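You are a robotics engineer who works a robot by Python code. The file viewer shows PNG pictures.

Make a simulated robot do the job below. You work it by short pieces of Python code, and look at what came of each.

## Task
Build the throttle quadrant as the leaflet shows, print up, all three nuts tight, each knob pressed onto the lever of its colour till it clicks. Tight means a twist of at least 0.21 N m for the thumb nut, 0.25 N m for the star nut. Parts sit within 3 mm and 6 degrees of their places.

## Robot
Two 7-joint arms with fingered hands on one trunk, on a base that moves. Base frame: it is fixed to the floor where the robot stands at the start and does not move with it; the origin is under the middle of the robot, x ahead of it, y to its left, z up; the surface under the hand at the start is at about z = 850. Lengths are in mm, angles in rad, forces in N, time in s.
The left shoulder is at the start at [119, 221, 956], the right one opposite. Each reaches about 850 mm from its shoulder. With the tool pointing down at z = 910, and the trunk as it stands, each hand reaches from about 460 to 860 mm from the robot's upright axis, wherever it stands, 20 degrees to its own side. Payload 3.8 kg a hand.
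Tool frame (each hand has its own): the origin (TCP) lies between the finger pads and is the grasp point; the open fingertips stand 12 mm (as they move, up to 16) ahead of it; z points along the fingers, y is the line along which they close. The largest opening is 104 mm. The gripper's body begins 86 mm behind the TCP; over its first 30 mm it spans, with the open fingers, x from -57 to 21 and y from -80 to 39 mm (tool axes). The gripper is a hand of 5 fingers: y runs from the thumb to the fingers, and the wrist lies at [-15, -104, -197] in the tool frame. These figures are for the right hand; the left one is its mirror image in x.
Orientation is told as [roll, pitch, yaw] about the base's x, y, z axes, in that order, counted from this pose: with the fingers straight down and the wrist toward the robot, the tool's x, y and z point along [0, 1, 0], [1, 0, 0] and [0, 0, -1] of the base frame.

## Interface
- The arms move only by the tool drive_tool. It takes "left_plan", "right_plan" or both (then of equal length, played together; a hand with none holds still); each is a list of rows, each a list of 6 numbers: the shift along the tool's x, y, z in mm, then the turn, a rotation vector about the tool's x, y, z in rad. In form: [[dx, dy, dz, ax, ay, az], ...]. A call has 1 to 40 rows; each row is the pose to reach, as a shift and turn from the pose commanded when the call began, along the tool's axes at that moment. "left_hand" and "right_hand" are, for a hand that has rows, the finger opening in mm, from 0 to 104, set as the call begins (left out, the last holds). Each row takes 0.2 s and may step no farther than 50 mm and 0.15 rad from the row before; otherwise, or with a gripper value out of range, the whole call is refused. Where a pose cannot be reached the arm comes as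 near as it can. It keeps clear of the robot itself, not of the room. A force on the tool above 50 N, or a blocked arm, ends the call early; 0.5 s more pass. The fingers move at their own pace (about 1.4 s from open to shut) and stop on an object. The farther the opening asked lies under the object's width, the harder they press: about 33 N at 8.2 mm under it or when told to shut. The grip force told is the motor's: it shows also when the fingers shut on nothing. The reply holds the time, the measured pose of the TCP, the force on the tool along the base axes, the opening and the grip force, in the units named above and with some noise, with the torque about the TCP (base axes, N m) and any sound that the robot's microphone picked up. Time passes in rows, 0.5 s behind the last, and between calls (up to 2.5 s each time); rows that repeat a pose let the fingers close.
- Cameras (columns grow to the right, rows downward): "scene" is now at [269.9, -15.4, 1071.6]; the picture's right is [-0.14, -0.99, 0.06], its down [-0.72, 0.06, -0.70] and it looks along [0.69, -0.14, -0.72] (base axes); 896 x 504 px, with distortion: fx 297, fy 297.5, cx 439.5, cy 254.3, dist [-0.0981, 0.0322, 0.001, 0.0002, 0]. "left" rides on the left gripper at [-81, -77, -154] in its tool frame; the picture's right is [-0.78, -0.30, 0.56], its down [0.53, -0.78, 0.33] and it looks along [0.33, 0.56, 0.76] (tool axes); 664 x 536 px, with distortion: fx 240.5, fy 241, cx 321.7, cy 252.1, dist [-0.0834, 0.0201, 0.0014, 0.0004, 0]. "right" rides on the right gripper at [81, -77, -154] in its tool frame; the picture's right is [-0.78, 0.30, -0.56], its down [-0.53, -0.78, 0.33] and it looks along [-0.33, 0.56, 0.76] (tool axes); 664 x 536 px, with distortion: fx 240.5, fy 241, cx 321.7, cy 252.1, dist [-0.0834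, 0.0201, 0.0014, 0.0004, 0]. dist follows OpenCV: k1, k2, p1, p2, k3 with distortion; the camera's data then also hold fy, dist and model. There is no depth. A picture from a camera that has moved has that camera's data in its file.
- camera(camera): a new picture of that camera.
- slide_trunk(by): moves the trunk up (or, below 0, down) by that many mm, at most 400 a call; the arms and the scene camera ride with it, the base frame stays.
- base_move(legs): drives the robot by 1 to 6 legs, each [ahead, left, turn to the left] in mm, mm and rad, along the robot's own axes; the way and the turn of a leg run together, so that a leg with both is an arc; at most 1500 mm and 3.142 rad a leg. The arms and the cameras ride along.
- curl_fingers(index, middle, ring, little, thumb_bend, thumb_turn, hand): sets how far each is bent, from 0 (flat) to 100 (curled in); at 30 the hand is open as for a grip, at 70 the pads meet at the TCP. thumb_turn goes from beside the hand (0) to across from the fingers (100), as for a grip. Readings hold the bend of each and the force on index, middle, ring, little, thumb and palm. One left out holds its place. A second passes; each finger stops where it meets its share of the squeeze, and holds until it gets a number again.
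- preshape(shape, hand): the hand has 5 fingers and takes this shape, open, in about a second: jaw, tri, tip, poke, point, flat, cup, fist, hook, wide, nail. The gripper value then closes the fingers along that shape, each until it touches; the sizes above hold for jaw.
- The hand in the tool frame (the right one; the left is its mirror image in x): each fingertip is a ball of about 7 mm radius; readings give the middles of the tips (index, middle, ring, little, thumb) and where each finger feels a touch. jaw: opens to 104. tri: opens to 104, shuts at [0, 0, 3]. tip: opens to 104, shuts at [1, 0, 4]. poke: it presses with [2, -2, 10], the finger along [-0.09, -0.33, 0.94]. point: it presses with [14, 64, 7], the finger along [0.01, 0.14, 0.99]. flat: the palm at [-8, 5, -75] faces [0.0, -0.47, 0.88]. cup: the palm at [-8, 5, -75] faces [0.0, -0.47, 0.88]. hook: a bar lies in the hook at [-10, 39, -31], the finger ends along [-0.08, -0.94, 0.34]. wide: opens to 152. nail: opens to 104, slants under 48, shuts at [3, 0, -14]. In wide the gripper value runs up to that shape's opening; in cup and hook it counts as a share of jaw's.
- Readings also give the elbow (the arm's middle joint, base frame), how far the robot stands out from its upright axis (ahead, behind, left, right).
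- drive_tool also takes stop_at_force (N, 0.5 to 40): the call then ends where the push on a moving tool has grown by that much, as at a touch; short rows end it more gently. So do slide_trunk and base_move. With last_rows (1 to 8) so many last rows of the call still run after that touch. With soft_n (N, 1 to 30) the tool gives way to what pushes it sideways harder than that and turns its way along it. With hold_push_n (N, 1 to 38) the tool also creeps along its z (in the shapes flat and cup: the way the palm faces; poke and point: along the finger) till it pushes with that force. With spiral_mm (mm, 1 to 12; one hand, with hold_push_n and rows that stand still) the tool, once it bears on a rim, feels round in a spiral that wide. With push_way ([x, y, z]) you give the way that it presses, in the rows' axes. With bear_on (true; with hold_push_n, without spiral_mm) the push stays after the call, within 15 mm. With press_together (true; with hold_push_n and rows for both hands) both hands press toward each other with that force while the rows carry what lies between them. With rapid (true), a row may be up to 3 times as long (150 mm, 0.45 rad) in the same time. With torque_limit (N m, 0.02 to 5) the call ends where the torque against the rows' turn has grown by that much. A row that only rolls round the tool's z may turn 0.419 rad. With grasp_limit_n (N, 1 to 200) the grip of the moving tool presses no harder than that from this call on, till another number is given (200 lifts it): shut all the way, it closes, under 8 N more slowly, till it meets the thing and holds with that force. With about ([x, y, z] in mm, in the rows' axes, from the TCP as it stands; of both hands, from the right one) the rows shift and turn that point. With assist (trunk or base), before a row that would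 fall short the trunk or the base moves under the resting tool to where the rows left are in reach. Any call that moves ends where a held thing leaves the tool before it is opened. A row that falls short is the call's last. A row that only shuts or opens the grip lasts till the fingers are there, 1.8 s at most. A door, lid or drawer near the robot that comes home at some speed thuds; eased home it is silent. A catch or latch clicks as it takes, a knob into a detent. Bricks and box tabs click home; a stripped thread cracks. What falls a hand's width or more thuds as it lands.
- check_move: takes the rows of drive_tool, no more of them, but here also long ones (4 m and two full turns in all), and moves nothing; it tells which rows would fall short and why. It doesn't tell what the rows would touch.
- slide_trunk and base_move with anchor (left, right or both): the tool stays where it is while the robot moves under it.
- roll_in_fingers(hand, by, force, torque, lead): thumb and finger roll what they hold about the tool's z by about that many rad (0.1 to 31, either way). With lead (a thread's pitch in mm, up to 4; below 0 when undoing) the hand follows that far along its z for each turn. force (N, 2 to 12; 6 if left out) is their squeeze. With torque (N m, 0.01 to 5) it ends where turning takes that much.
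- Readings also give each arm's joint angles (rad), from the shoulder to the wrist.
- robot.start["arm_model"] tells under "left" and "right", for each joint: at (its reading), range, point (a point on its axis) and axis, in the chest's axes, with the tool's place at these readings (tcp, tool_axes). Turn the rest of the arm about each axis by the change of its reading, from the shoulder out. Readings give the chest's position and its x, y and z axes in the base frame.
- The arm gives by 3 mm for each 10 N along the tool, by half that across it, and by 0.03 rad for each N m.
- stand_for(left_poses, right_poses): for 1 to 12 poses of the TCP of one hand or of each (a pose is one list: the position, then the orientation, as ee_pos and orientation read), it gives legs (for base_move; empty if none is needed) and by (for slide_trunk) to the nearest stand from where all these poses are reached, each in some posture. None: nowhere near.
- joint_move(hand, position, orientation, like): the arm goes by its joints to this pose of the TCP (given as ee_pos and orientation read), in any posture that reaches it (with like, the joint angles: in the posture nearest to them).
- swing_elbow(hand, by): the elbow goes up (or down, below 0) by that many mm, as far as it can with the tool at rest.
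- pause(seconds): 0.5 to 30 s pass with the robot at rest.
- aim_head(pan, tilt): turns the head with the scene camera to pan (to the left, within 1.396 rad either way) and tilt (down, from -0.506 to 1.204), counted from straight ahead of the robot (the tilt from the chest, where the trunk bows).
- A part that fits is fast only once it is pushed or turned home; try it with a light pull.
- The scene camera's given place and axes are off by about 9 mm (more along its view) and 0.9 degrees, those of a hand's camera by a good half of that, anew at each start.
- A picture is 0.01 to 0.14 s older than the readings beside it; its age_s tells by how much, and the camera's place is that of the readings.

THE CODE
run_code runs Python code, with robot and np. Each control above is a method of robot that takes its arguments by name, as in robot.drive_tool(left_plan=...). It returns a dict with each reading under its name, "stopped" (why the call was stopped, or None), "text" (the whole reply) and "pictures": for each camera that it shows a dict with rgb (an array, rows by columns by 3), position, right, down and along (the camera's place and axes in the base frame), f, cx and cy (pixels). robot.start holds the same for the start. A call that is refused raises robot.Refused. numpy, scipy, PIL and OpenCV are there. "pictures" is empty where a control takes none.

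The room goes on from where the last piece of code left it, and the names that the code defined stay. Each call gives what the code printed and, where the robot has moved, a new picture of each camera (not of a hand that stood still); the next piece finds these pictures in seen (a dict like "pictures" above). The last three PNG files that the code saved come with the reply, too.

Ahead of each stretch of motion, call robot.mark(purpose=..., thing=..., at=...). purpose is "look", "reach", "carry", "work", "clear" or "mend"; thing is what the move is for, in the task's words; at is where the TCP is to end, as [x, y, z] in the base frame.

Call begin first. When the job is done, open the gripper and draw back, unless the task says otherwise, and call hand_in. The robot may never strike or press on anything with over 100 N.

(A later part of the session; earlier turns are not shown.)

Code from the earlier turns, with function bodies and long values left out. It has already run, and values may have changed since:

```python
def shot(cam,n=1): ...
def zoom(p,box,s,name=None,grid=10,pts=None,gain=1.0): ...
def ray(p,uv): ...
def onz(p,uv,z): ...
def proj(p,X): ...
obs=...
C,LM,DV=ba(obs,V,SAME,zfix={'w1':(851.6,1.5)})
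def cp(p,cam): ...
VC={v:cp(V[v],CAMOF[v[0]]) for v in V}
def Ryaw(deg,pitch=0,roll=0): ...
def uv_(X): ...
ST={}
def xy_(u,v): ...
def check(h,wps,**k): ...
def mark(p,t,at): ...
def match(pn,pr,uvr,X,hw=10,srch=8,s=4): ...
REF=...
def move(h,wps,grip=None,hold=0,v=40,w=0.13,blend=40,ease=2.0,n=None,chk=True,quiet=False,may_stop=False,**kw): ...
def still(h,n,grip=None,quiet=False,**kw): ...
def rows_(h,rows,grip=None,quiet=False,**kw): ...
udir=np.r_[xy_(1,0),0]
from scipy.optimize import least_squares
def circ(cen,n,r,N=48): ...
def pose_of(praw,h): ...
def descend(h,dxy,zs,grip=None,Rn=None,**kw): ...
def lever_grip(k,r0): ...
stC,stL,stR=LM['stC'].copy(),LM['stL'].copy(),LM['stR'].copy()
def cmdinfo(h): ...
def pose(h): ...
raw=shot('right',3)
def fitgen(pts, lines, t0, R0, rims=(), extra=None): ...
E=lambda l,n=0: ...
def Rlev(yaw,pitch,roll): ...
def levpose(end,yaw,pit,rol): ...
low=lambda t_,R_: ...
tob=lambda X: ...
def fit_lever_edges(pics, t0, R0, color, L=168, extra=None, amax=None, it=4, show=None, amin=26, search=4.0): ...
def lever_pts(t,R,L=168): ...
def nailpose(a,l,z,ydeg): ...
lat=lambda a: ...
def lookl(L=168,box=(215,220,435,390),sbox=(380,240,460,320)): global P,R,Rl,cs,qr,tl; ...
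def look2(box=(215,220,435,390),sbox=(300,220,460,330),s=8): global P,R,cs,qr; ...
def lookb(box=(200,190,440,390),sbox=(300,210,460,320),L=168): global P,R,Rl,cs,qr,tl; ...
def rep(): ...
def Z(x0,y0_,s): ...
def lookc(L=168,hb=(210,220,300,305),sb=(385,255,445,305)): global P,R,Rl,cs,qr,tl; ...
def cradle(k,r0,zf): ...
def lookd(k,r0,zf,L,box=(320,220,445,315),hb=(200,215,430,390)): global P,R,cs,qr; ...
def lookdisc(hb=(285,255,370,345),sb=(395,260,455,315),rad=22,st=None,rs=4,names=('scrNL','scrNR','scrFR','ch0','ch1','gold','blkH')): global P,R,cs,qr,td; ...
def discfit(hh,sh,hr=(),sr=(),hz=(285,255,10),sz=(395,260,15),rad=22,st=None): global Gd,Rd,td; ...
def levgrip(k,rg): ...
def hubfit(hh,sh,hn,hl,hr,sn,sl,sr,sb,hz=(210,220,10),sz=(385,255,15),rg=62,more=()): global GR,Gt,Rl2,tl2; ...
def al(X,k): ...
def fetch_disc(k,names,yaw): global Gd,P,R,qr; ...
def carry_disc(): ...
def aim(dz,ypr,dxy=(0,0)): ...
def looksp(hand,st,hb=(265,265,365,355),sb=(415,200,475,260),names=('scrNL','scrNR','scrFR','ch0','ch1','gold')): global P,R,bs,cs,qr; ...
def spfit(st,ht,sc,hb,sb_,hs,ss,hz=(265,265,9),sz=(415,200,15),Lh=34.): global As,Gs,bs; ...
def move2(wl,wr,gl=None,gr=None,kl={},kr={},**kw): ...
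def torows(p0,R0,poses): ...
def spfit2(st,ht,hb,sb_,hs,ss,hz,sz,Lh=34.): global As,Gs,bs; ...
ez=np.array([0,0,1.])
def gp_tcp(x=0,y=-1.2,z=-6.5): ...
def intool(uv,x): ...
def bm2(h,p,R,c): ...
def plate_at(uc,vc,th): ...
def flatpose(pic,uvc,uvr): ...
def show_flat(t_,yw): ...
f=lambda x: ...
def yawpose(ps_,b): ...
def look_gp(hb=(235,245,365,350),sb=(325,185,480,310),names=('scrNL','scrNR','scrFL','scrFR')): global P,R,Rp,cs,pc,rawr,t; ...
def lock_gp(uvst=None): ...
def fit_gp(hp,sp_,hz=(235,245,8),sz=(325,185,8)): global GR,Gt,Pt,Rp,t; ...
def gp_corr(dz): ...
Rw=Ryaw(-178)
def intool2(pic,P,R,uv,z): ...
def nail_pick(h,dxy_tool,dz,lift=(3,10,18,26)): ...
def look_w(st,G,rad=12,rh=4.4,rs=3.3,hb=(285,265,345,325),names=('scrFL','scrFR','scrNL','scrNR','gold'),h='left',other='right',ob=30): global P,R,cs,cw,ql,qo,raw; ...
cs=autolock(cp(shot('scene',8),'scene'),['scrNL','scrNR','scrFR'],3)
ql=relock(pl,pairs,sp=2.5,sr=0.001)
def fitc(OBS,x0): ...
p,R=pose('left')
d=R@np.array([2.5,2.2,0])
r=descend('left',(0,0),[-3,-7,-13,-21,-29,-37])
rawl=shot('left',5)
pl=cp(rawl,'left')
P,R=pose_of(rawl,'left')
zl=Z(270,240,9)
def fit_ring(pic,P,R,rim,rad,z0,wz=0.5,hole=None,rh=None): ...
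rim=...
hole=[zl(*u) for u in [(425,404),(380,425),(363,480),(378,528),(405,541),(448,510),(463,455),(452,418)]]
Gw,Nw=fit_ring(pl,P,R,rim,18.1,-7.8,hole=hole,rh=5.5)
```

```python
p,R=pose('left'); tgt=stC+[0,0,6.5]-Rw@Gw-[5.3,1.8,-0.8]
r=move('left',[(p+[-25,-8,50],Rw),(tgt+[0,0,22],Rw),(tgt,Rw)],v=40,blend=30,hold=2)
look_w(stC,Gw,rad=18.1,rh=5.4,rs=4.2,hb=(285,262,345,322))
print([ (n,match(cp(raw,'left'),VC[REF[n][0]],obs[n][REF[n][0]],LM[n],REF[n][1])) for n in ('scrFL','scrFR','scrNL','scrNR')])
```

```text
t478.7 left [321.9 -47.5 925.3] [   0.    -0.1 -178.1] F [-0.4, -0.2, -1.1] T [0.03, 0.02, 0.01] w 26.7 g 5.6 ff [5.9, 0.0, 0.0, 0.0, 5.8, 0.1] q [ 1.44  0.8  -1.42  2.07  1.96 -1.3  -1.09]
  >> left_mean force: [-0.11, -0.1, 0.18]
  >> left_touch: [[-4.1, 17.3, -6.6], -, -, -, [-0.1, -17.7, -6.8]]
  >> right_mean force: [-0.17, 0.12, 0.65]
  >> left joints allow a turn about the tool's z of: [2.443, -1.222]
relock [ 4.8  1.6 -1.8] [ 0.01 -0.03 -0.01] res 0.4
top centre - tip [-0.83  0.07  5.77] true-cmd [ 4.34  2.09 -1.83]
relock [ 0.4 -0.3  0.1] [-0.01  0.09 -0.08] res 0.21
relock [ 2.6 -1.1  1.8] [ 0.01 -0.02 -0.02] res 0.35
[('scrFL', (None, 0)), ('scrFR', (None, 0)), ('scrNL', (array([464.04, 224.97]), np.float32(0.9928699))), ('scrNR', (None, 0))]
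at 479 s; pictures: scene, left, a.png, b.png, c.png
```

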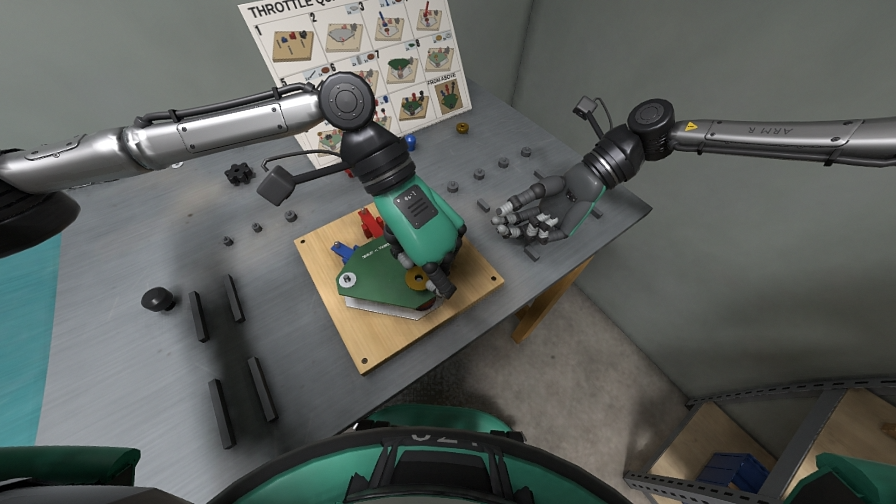

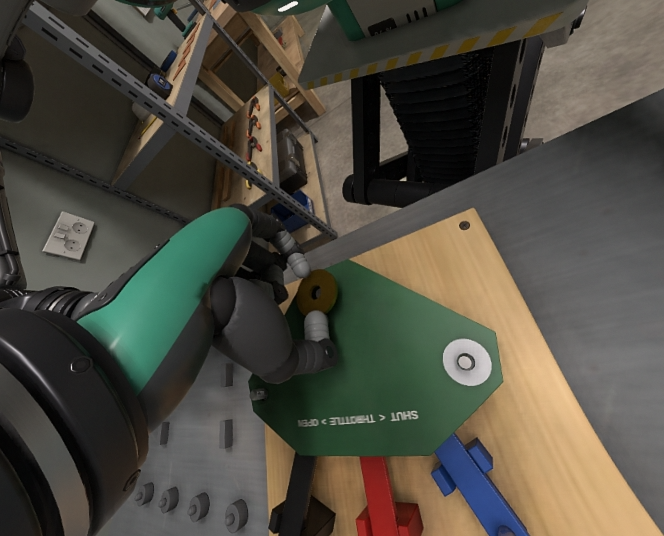

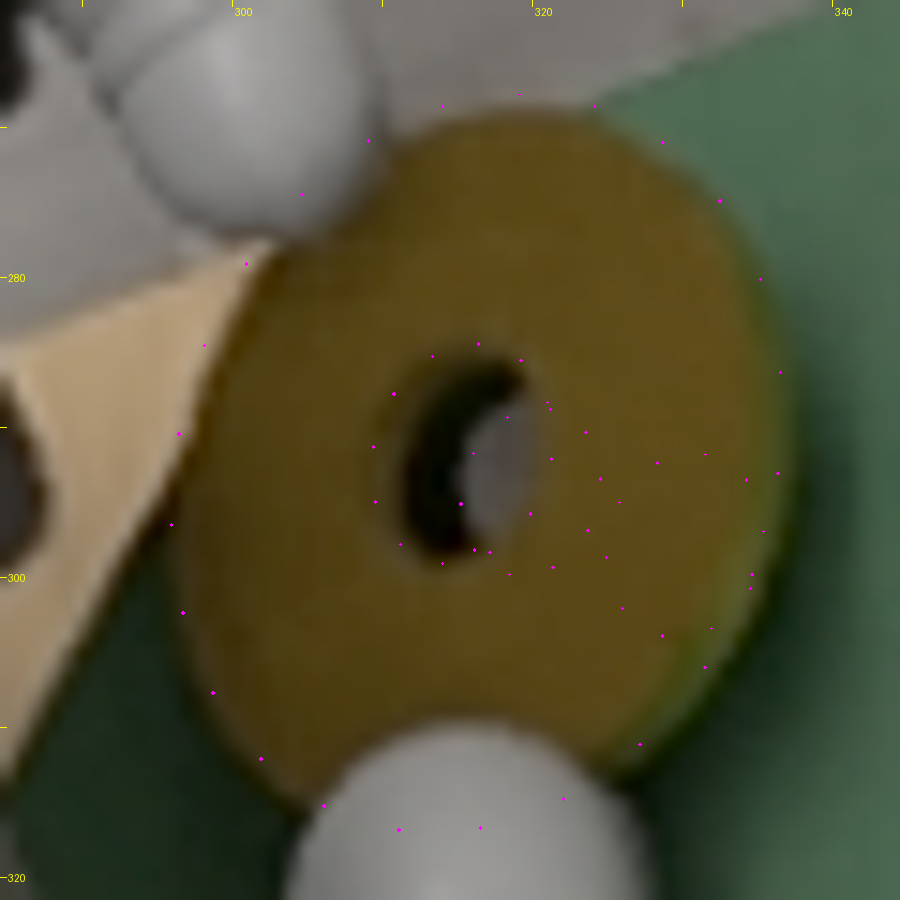

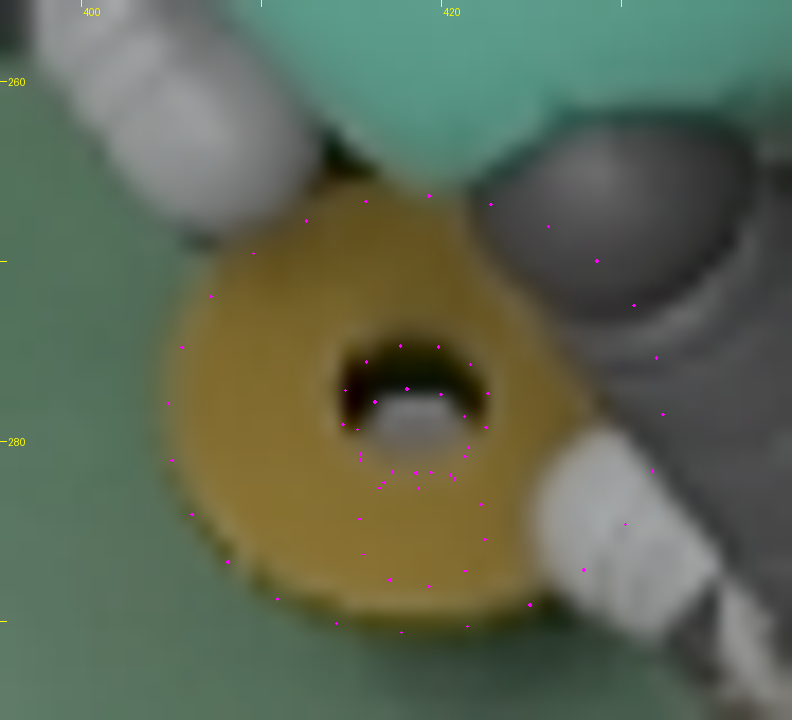

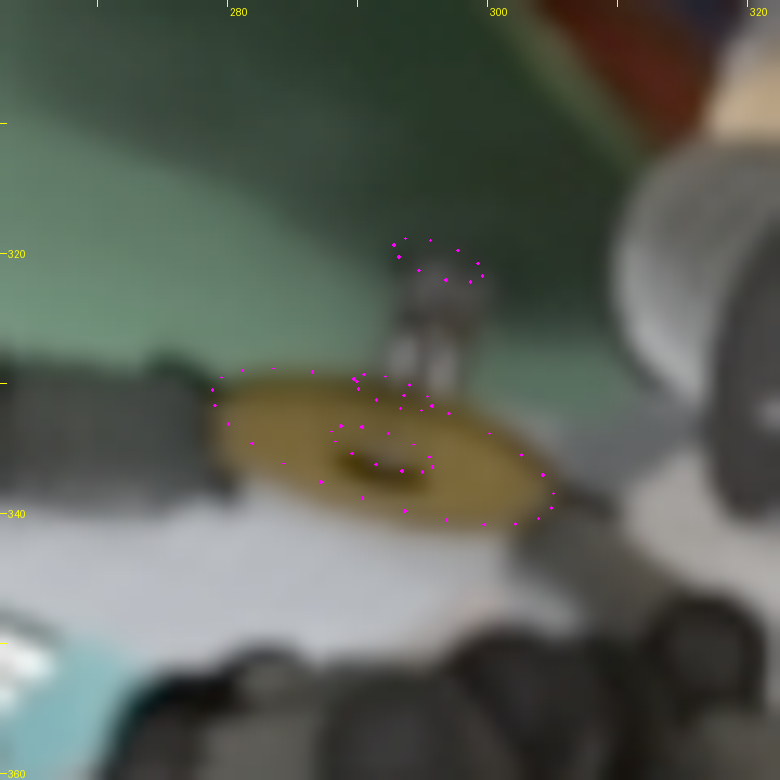

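```python
def tri3(L):
    s=least_squares(lambda x:np.concatenate([(proj(p_,x)[0]-np.array(uv))*w for p_,uv,w in L]),cw); return s.x,s.fun.round(2)
X_,res=tri3([(ql,(314.7,292.2),1),(cs,(418.4,277.7),1.5),(qo,(292.1,335.5),.7)]); print(X_-stC,res)
```

```text
[-0.45 -0.11  6.34] [ 0.   -0.09  0.12  0.05 -0.42 -0.12]
at 479 s; pictures: none, as the robot has not moved
```

```python
r=descend('left',(0.45,0.1),[1,2.5,4,5.5,7,9,12,15,17.5],stop_at_force=1.8)
look_w(stC,Gw,rad=18.1,rh=5.4,rs=4.2,hb=(285,262,345,322))
```

```text
t480.2 left [322.  -47.6 921.2] [   0.    -0.1 -178.1] F [-0.8, 0.5, 1.1] T [0.02, -0.02, 0.03] w 27.2 g 5.0 ff [6.7, 0.0, 0.1, 0.0, 6.2, 0.0] q [ 1.43  0.8  -1.42  2.06  1.95 -1.29 -1.09]
  >> left_touch: [[-6.6, 17.4, -6.3], -, -, -, [-0.8, -17.5, -6.2]]
  >> left joints allow a turn about the tool's z of: [2.443, -1.222]
  >> stopped in row 5 (left hand): the force on the tool changed by as much as was asked; the commanded pose now lies on the row's line, as far along as the tool got
relock [ 4.3  0.6 -1.8] [ 0.   -0.03 -0.01] res 0.39
top centre - tip [-0.88 -0.2   0.73] true-cmd [ 3.86  1.8  -2.36]
relock [-0.6 -0.2  0.4] [-0.08 -0.02  0.26] res 0.7
relock [ 2.6 -1.1  1.8] [ 0.01 -0.02 -0.02] res 0.36
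at 480 s; pictures: scene, left, a.png, b.png, c.png
```

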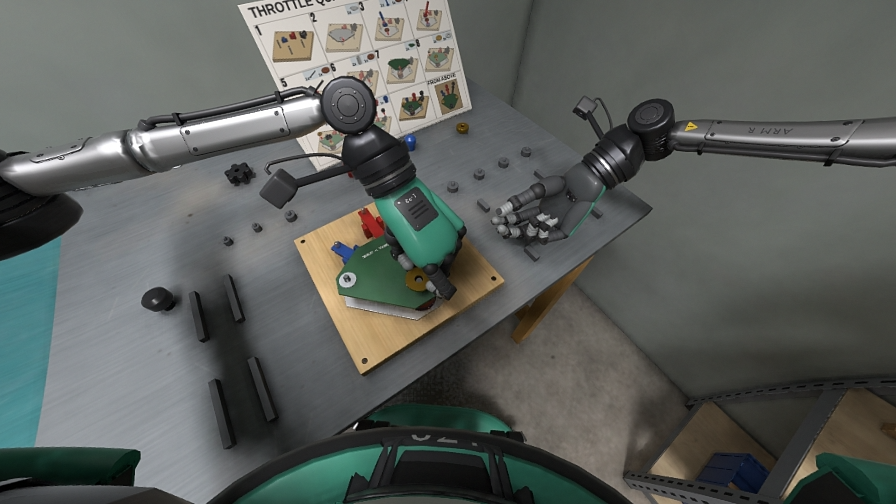

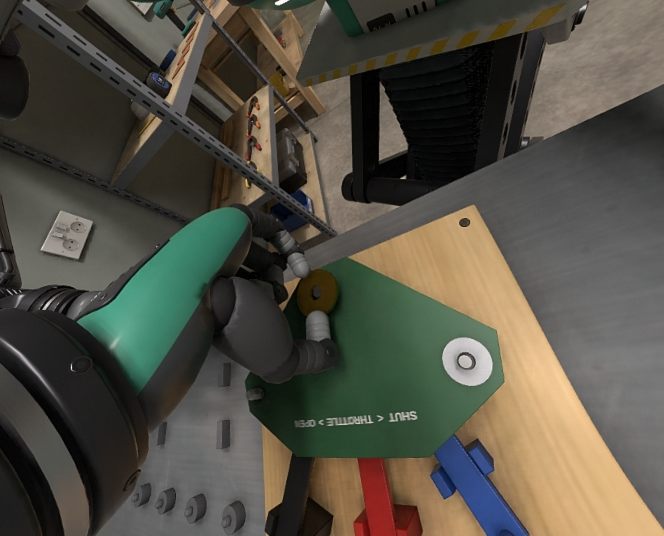

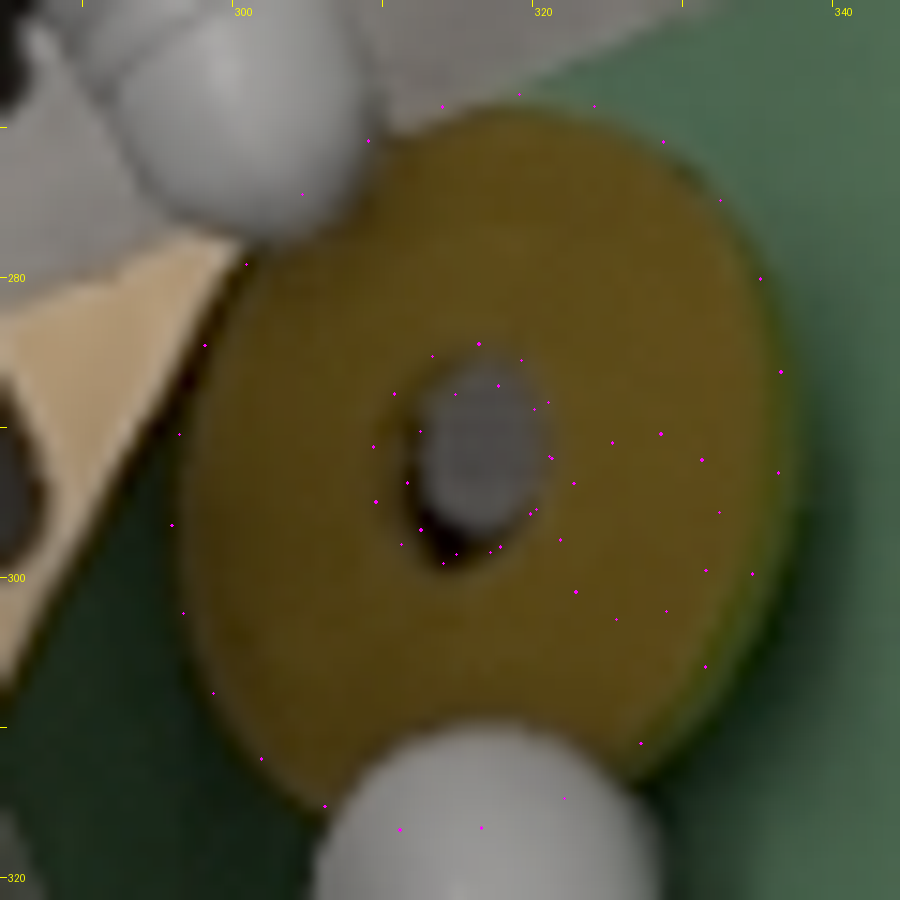

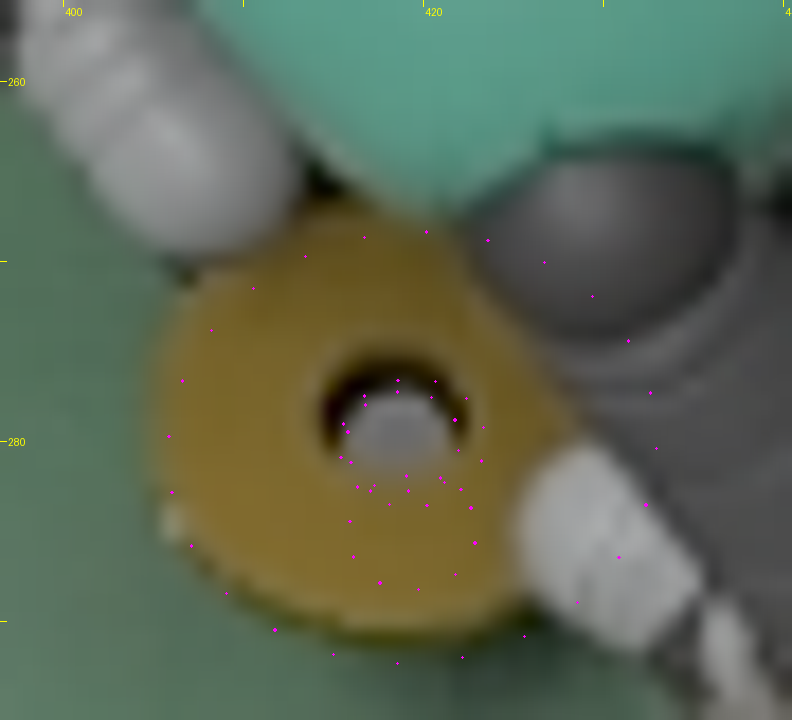

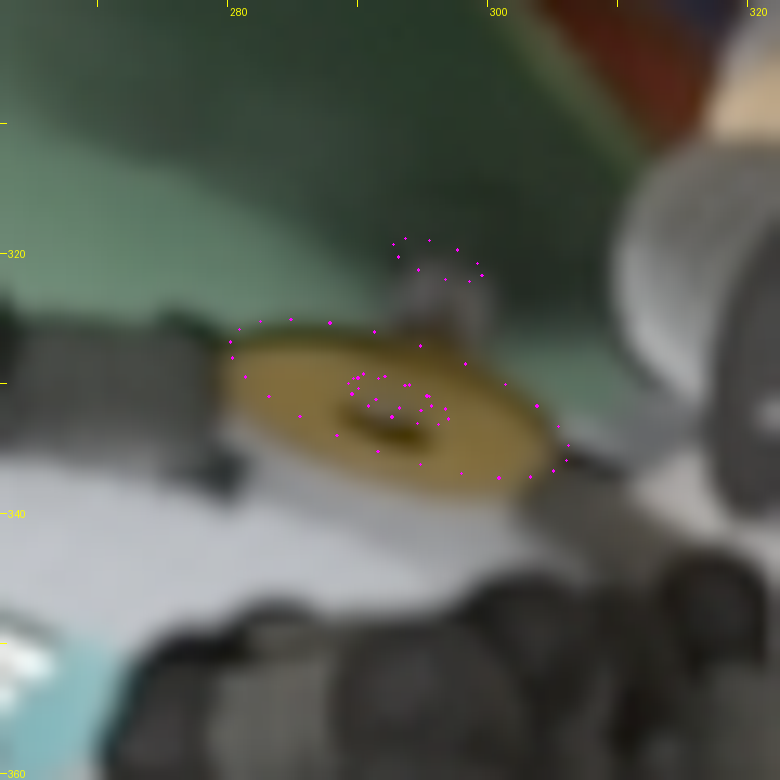

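```python
r=descend('left',(-0.9,0.5),[-0.8,-0.8,0.5,2,3.5,5.5,8,11,13.3],stop_at_force=2.0)
look_w(stC,Gw,rad=18.1,rh=5.4,rs=4.2,hb=(285,262,345,322),other=None)
```

```text
t482.9 left [321.9 -48.2 907.4] [   0.    -0.1 -178.1] F [-0.9, 0.0, 0.1] T [0.02, -0.02, 0.03] w 26.9 g 4.9 ff [5.9, 0.0, 0.1, 0.0, 5.2, 0.0] q [ 1.41  0.8  -1.44  2.06  1.93 -1.28 -1.11]
  >> left_touch: [[-1.4, 16.0, -6.9], -, -, -, [0.4, -18.1, -6.9]]
  >> left joints allow a turn about the tool's z of: [2.443, -1.222]
  >> stopped in row 9 (left hand): the force on the tool changed by as much as was asked; the commanded pose now lies on the row's line, as far along as the tool got
relock [ 3.7  1.5 -1.5] [ 0.01 -0.02 -0.01] res 0.31
top centre - tip [ -1.43   0.46 -12.7 ] true-cmd [ 4.23  1.81 -3.3 ]
relock [ 1.3 -1.3 -0.4] [0.07 0.25 0.21] res 0.7
at 483 s; pictures: scene, left, a.png, b.png
```

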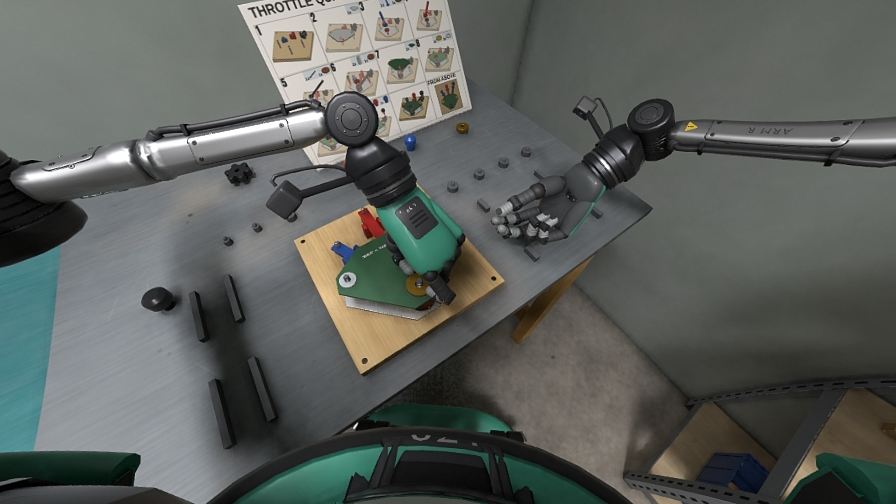

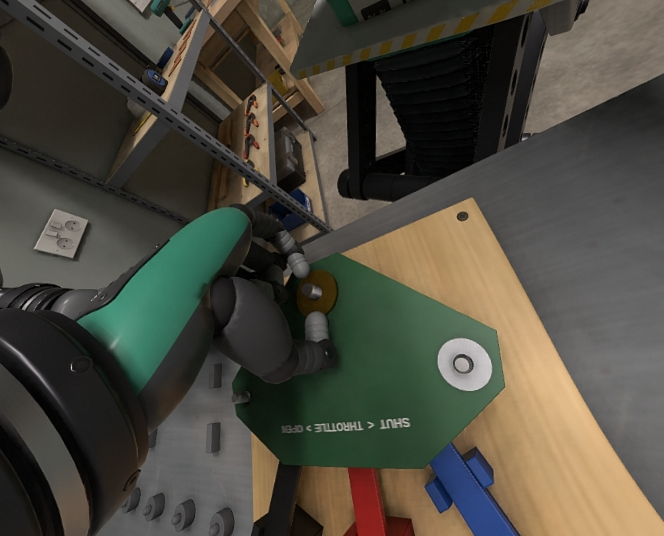

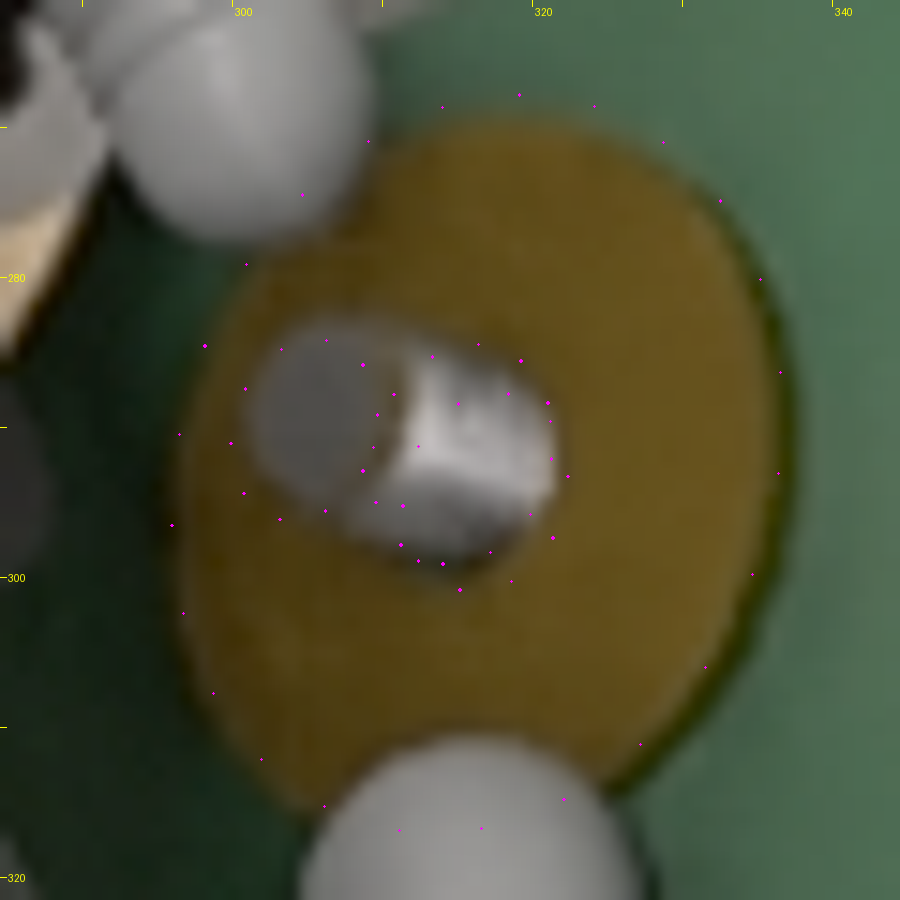

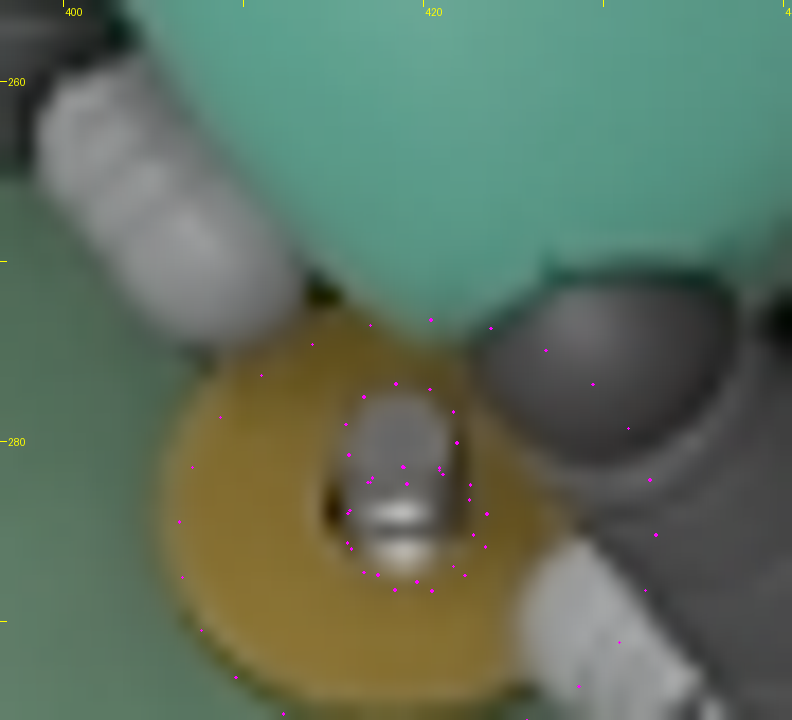

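```python
p,R=pose('left')
w2=LM['w2']; Rw2=Ryaw(31)
wps=[(p+[0,0,42],R),([560,50,970],Ryaw(-110)),([790,140,955],Ryaw(-20)),(np.r_[w2[:2]-16*udir[:2],878],Rw2)]
r_=check('left',wps,v=40,blend=30)
if r_['text'].startswith('every'):
    mark('clear','gold washer',p+[0,0,40])
    r=still('left',2,grip=38,quiet=True)
    mark('reach','white washer',[w2[0],w2[1],844])
    r=move('left',wps,grip=34,v=40,blend=30,hold=1)
    rawl=shot('left',6); pl=cp(rawl,'left'); P,R=pose_of(rawl,'left')
    Q=np.r_[circ(w2,ez,12,20),[np.r_[xy_(963,v),850] for v in range(200,500,10)]]
    zoom(pl,(200,130,460,380),4,'a.png',gain=1.4,pts=proj(pl,Q))
```

```text
32 rows: every row is in reach
left fingertips at the last pose, as now bent (base frame): [[968.0, 152.0, 892.0], [943.0, 149.0, 935.0], [933.0, 162.0, 942.0], [926.0, 172.0, 947.0], [931.0, 130.0, 892.0]]
  >> left_mean force: [-0.24, 0.01, 0.0]
  >> right_mean force: [0.01, 0.05, -0.07]
t491.2 left [951.4 143.1 877.6] [ 0.1  0.1 30.9] F [0.2, -0.2, -0.6] T [0.02, 0.02, 0.02] w 34.6 g 0.1 ff [0.1, 0.0, 0.0, 0.0, 0.0, 0.0] q [ 1.44  0.87 -1.34  0.64  0.83 -1.23  1.28]
  >> left joints allow a turn about the tool's z of: [1.222, -0.175]
at 491 s; pictures: scene, left, a.png
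```

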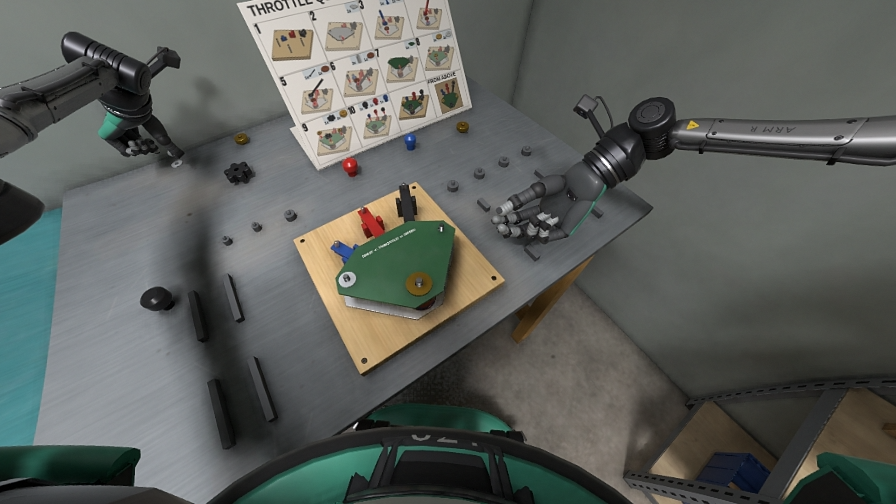

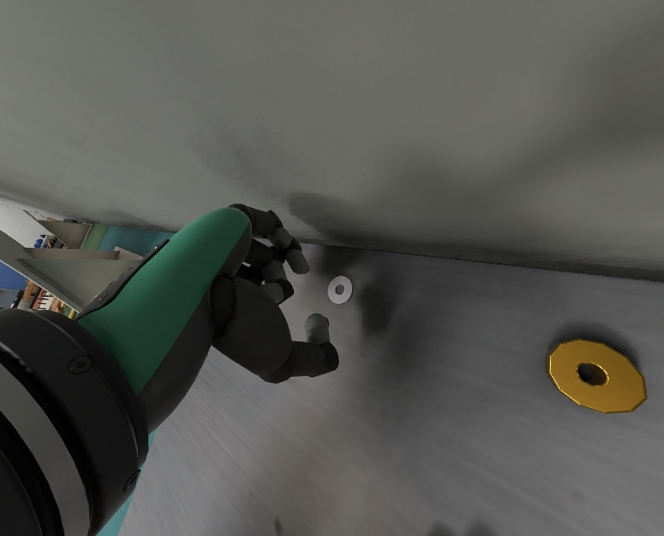

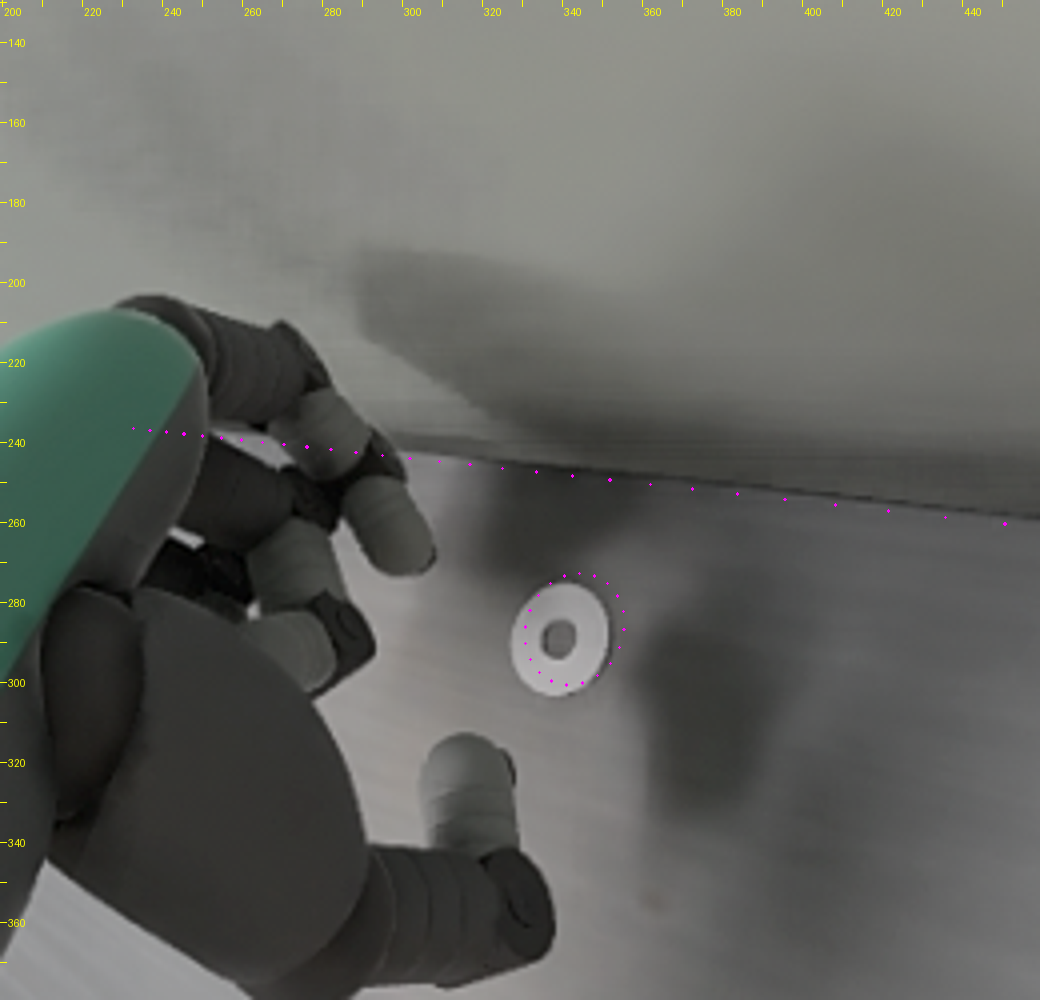

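```python
zl=Z(200,130,4)
for z in (24,25.5,27):
    c_=intool2(pl,P,R,zl(560,639),z); a_=intool2(pl,P,R,zl(567,583),z); b_=intool2(pl,P,R,zl(553,696),z); print(z,c_.round(1),np.linalg.norm(a_-b_).round(2))
def intoolx(pic,P,R,uv,x):
    o=(np.array(pic['position'])-P)@R; d=ray(pic,uv)[0]@R; return o+d*(x-o[0])/d[0]
for nm,uv,x in (('PIP',zl(298,355),-10),('DIP',zl(385,455),-10),('MCP',zl(165,298),-5)):
    q_=intoolx(pl,P,R,uv,x); print(nm,q_.round(1),'du',((R@q_)@udir).round(1))
print('edge',uv_(onz(pl,zl(600,468),850)),'washer',uv_(onz(pl,zl(560,639),851.7)),uv_(P))
X_=onz(pl,(592.5,374),866); print('tn2',X_, np.linalg.norm(onz(pl,(549,362),866)-onz(pl,(647,392),866)),np.linalg.norm(onz(pl,(577,371),866)-onz(pl,(608,378),866)))
zoom(pl,(535,320,660,425),8,'b.png',gain=1.2)
```

```text
24 [-8.8  9.4 24. ] 24.01
25.5 [-8.2 10.1 25.5] 24.21
27 [-7.6 10.8 27. ] 24.42
PIP [-10.   51.3 -44. ] du 45.5
DIP [-10.   36.5 -24.9] du 34.3
MCP [ -5.   53.1 -69.6] du 43.6
edge [965.53 303.37] washer [926.4  300.82] [913.38 300.14]
tn2 [925.62  -2.62 866.  ] 28.91462443495395 9.408844015012264
at 491 s; pictures: b.png
```

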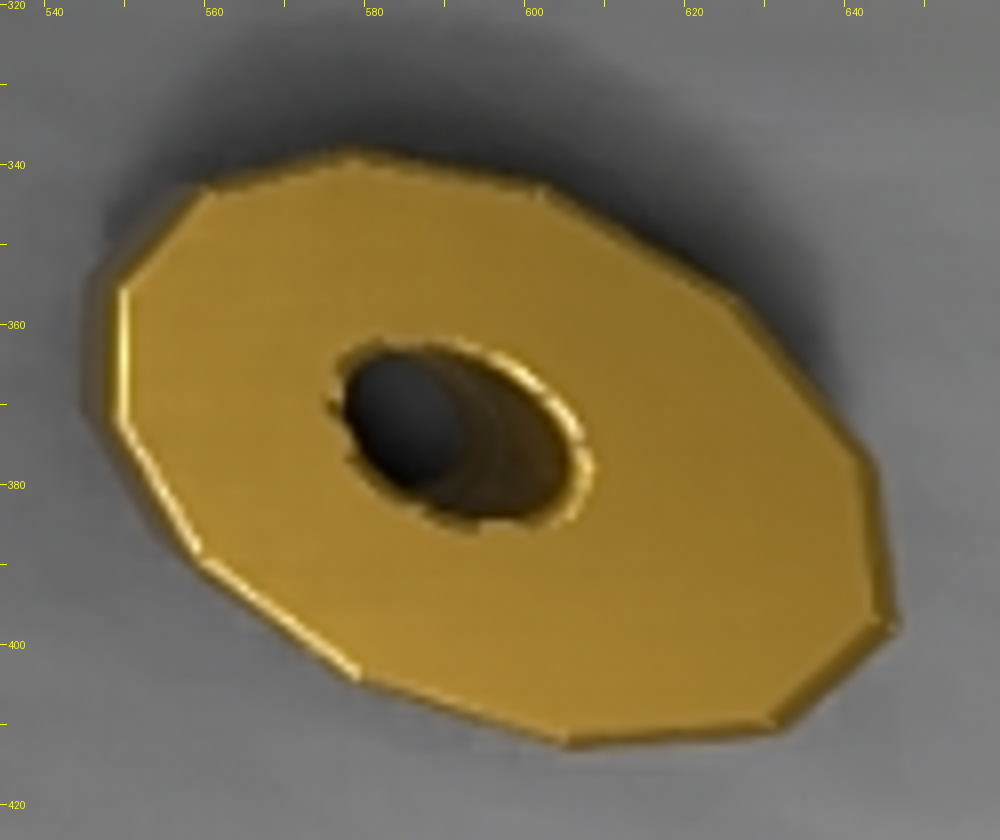

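```python
p,R=pose('left'); d=R@np.array([-6.8,8.6,0])
r=move('left',[(p+d-[0,0,18],R),(p+d-[0,0,29.2],R)],v=5,blend=4,stop_at_force=3)
assert not r['stopped']
r=still('left',4,hold_push_n=3)
r=still('left',4,grip=0,grasp_limit_n=5,hold_push_n=3); print(cmdinfo('left')[2][[0,4]].round(1))
if 12<ST['left_gripper_width']<19:
    mark('carry','white washer',stR+[0,0,-17])
    p,R=pose('left')
    r=rows_('left',torows(p,R,[(p+[0,0,z]-udir*max(0,z-12)*.4,R) for z in (4,12,20,28,36)]))
rawl=shot('left',5); pl=cp(rawl,'left'); zoom(pl,(270,240,350,345),10,'a.png',gain=1.5)
```

```text
t493.4 left [960.7 141.7 848.8] [ 0.2  0.  30.9] F [-0.2, 0.0, -0.3] T [-0.01, 0.02, -0.02] w 34.6 g 0.1 ff [0.0, 0.0, 0.0, 0.0, 0.0, 0.1] q [ 1.45  0.66 -1.41  0.23  0.92 -1.05  1.15]
  >> left joints allow a turn about the tool's z of: [1.047, 0.0]
t494.6 left [958.6 141.9 843.5] [ 0.3 -0.1 31.1] F [-0.1, -0.4, 0.5] T [-0.05, -0.01, -0.01] w 34.6 g 0.0 ff [0.1, 0.0, 0.0, 0.1, 0.1, 0.1] q [ 1.44  0.65 -1.4   0.22  0.92 -1.05  1.15]
  >> left_mean force: [0.12, 0.03, -0.29]
  >> right_mean force: [0.03, 0.11, -0.15]
  >> left joints allow a turn about the tool's z of: [1.047, 0.0]
t496.8 left [958.6 142.  843.6] [-0.1 -0.1 30.9] F [-0.7, 0.1, 2.7] T [-0.02, -0.01, 0.0] w 15.7 g 5.1 ff [7.2, 0.0, 0.0, 0.0, 7.2, 0.1] q [ 1.44  0.65 -1.4   0.22  0.92 -1.04  1.15]
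  >> left_mean force: [0.1, -0.64, 3.29]
  >> left_touch: [[-3.2, 10.4, -7.5], -, -, -, [-1.8, -13.5, -6.9]]
  >> right_mean force: [0.16, 0.16, 0.04]
  >> left joints allow a turn about the tool's z of: [1.047, 0.0]
[[ -3.   15.  -13.2]
 [ -2.1 -18.  -13.9]]
t498.3 left [950.2 144.  878. ] [ 0.1 -0.1 31.1] F [-0.4, 0.5, 0.6] T [0.01, 0.0, 0.03] w 15.4 g 5.1 ff [5.7, 0.0, 0.0, 0.1, 5.7, 0.0] q [ 1.47  0.88 -1.41  0.64  0.87 -1.22  1.29]
  >> left_touch: [[-3.5, 10.2, -7.5], -, -, -, [-2.7, -11.9, -7.1]]
  >> left joints allow a turn about the tool's z of: [1.222, -0.175]
at 498 s; pictures: scene, left, a.png
```

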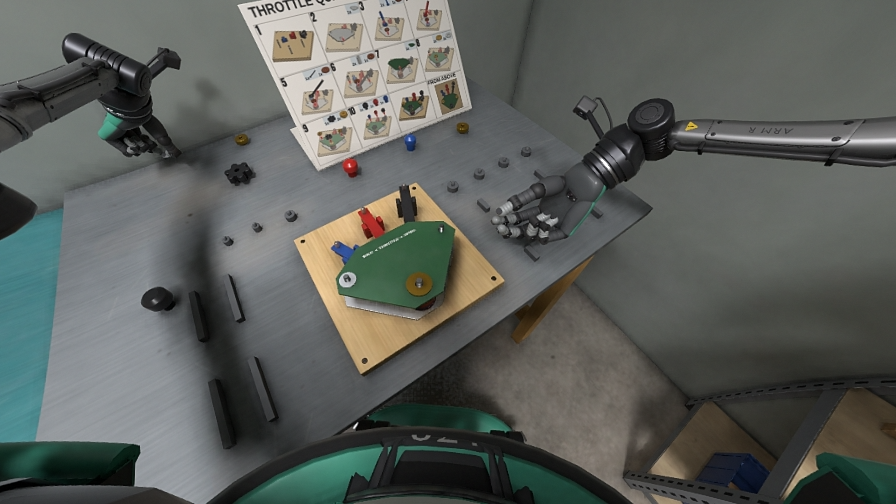

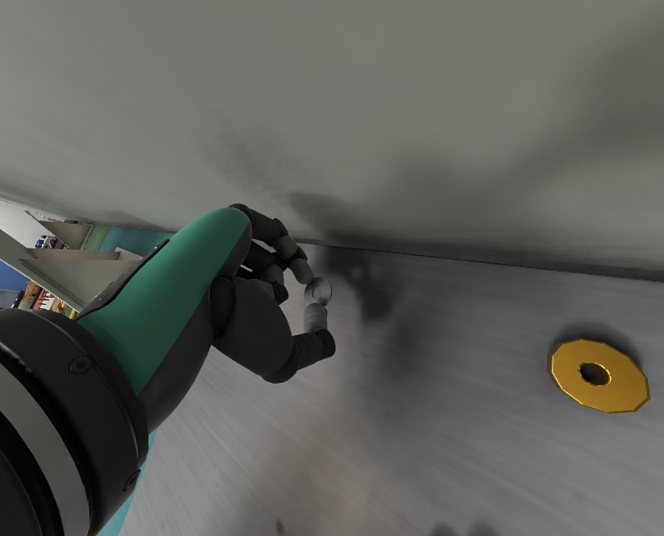

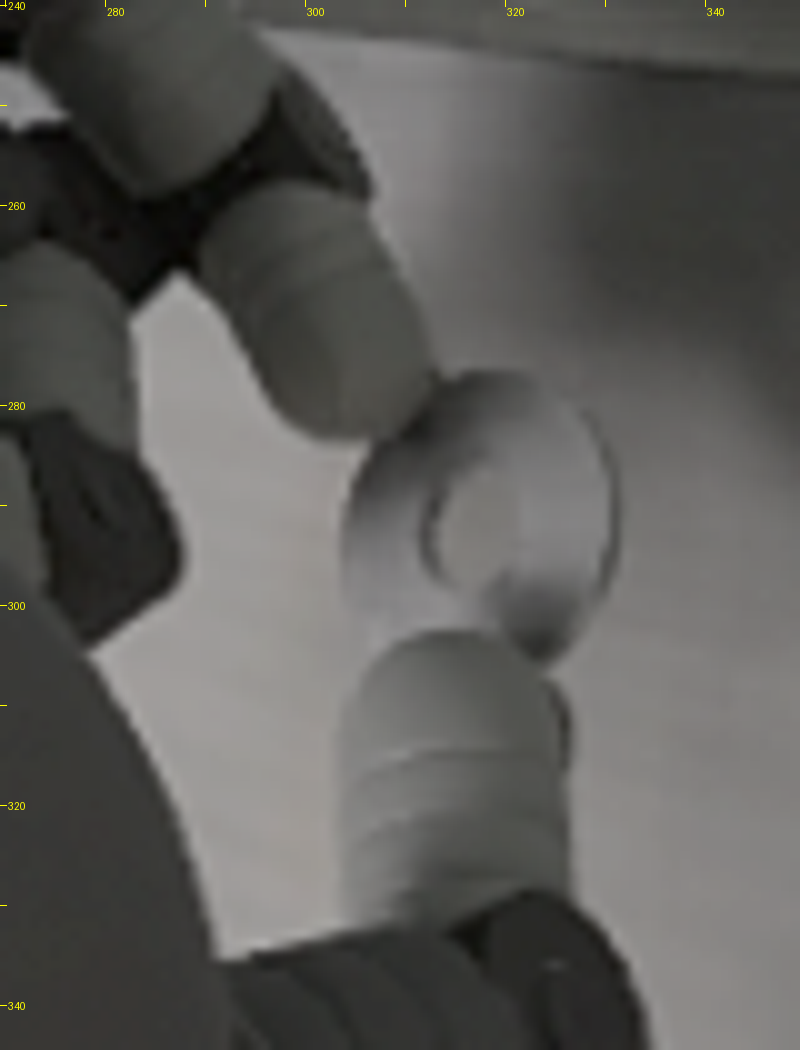

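```python
P,R=pose_of(rawl,'left'); Gw=intool2(pl,P,R,(316.7,292.2),-7.7); print(Gw)
Rs_=Ryaw(-15); p,R=pose('left'); tgt=stR+[0,0,6.5]-Rs_@Gw-[2,1,-1]
r=move('left',[([850,125,950],Ryaw(20)),([600,10,975],Ryaw(0)),(tgt+[0,0,24],Rs_),(tgt,Rs_)],v=40,blend=30,hold=2)
look_w(stR,Gw,names=('scrFL','scrFR','scrNL','scrNR'))
```

```text
[-4.44  1.74 -7.7 ]
t502.8 left [ 370.4 -126.4  923.5] [ -0.1   0.  -14.8] F [0.1, -0.4, -0.5] T [0.0, 0.01, 0.0] w 15.4 g 4.7 ff [5.5, 0.0, 0.0, 0.0, 5.5, 0.1] q [ 1.87  0.35 -1.84  2.09  1.13 -1.75  2.31]
  >> left_mean force: [0.08, 0.09, -0.08]
  >> left_touch: [[-2.4, 10.6, -7.0], -, -, -, [-2.7, -12.5, -7.0]]
  >> right_mean force: [0.04, -0.29, 0.05]
  >> left joints allow a turn about the tool's z of: [4.887, -0.873]
relock [-0.4 -0.3 -0. ] [ 0.    0.01 -0.01] res 0.15
top centre - tip [-1.89 -0.73  6.87] true-cmd [ 0.15  0.25 -0.95]
relock [ 0.8 -0.6 -0.3] [ 0.02  0.16 -0.03] res 0.41
relock [ 2.6 -1.1  1.7] [ 0.01 -0.02 -0.02] res 0.35
at 503 s; pictures: scene, left, a.png, b.png, c.png
```

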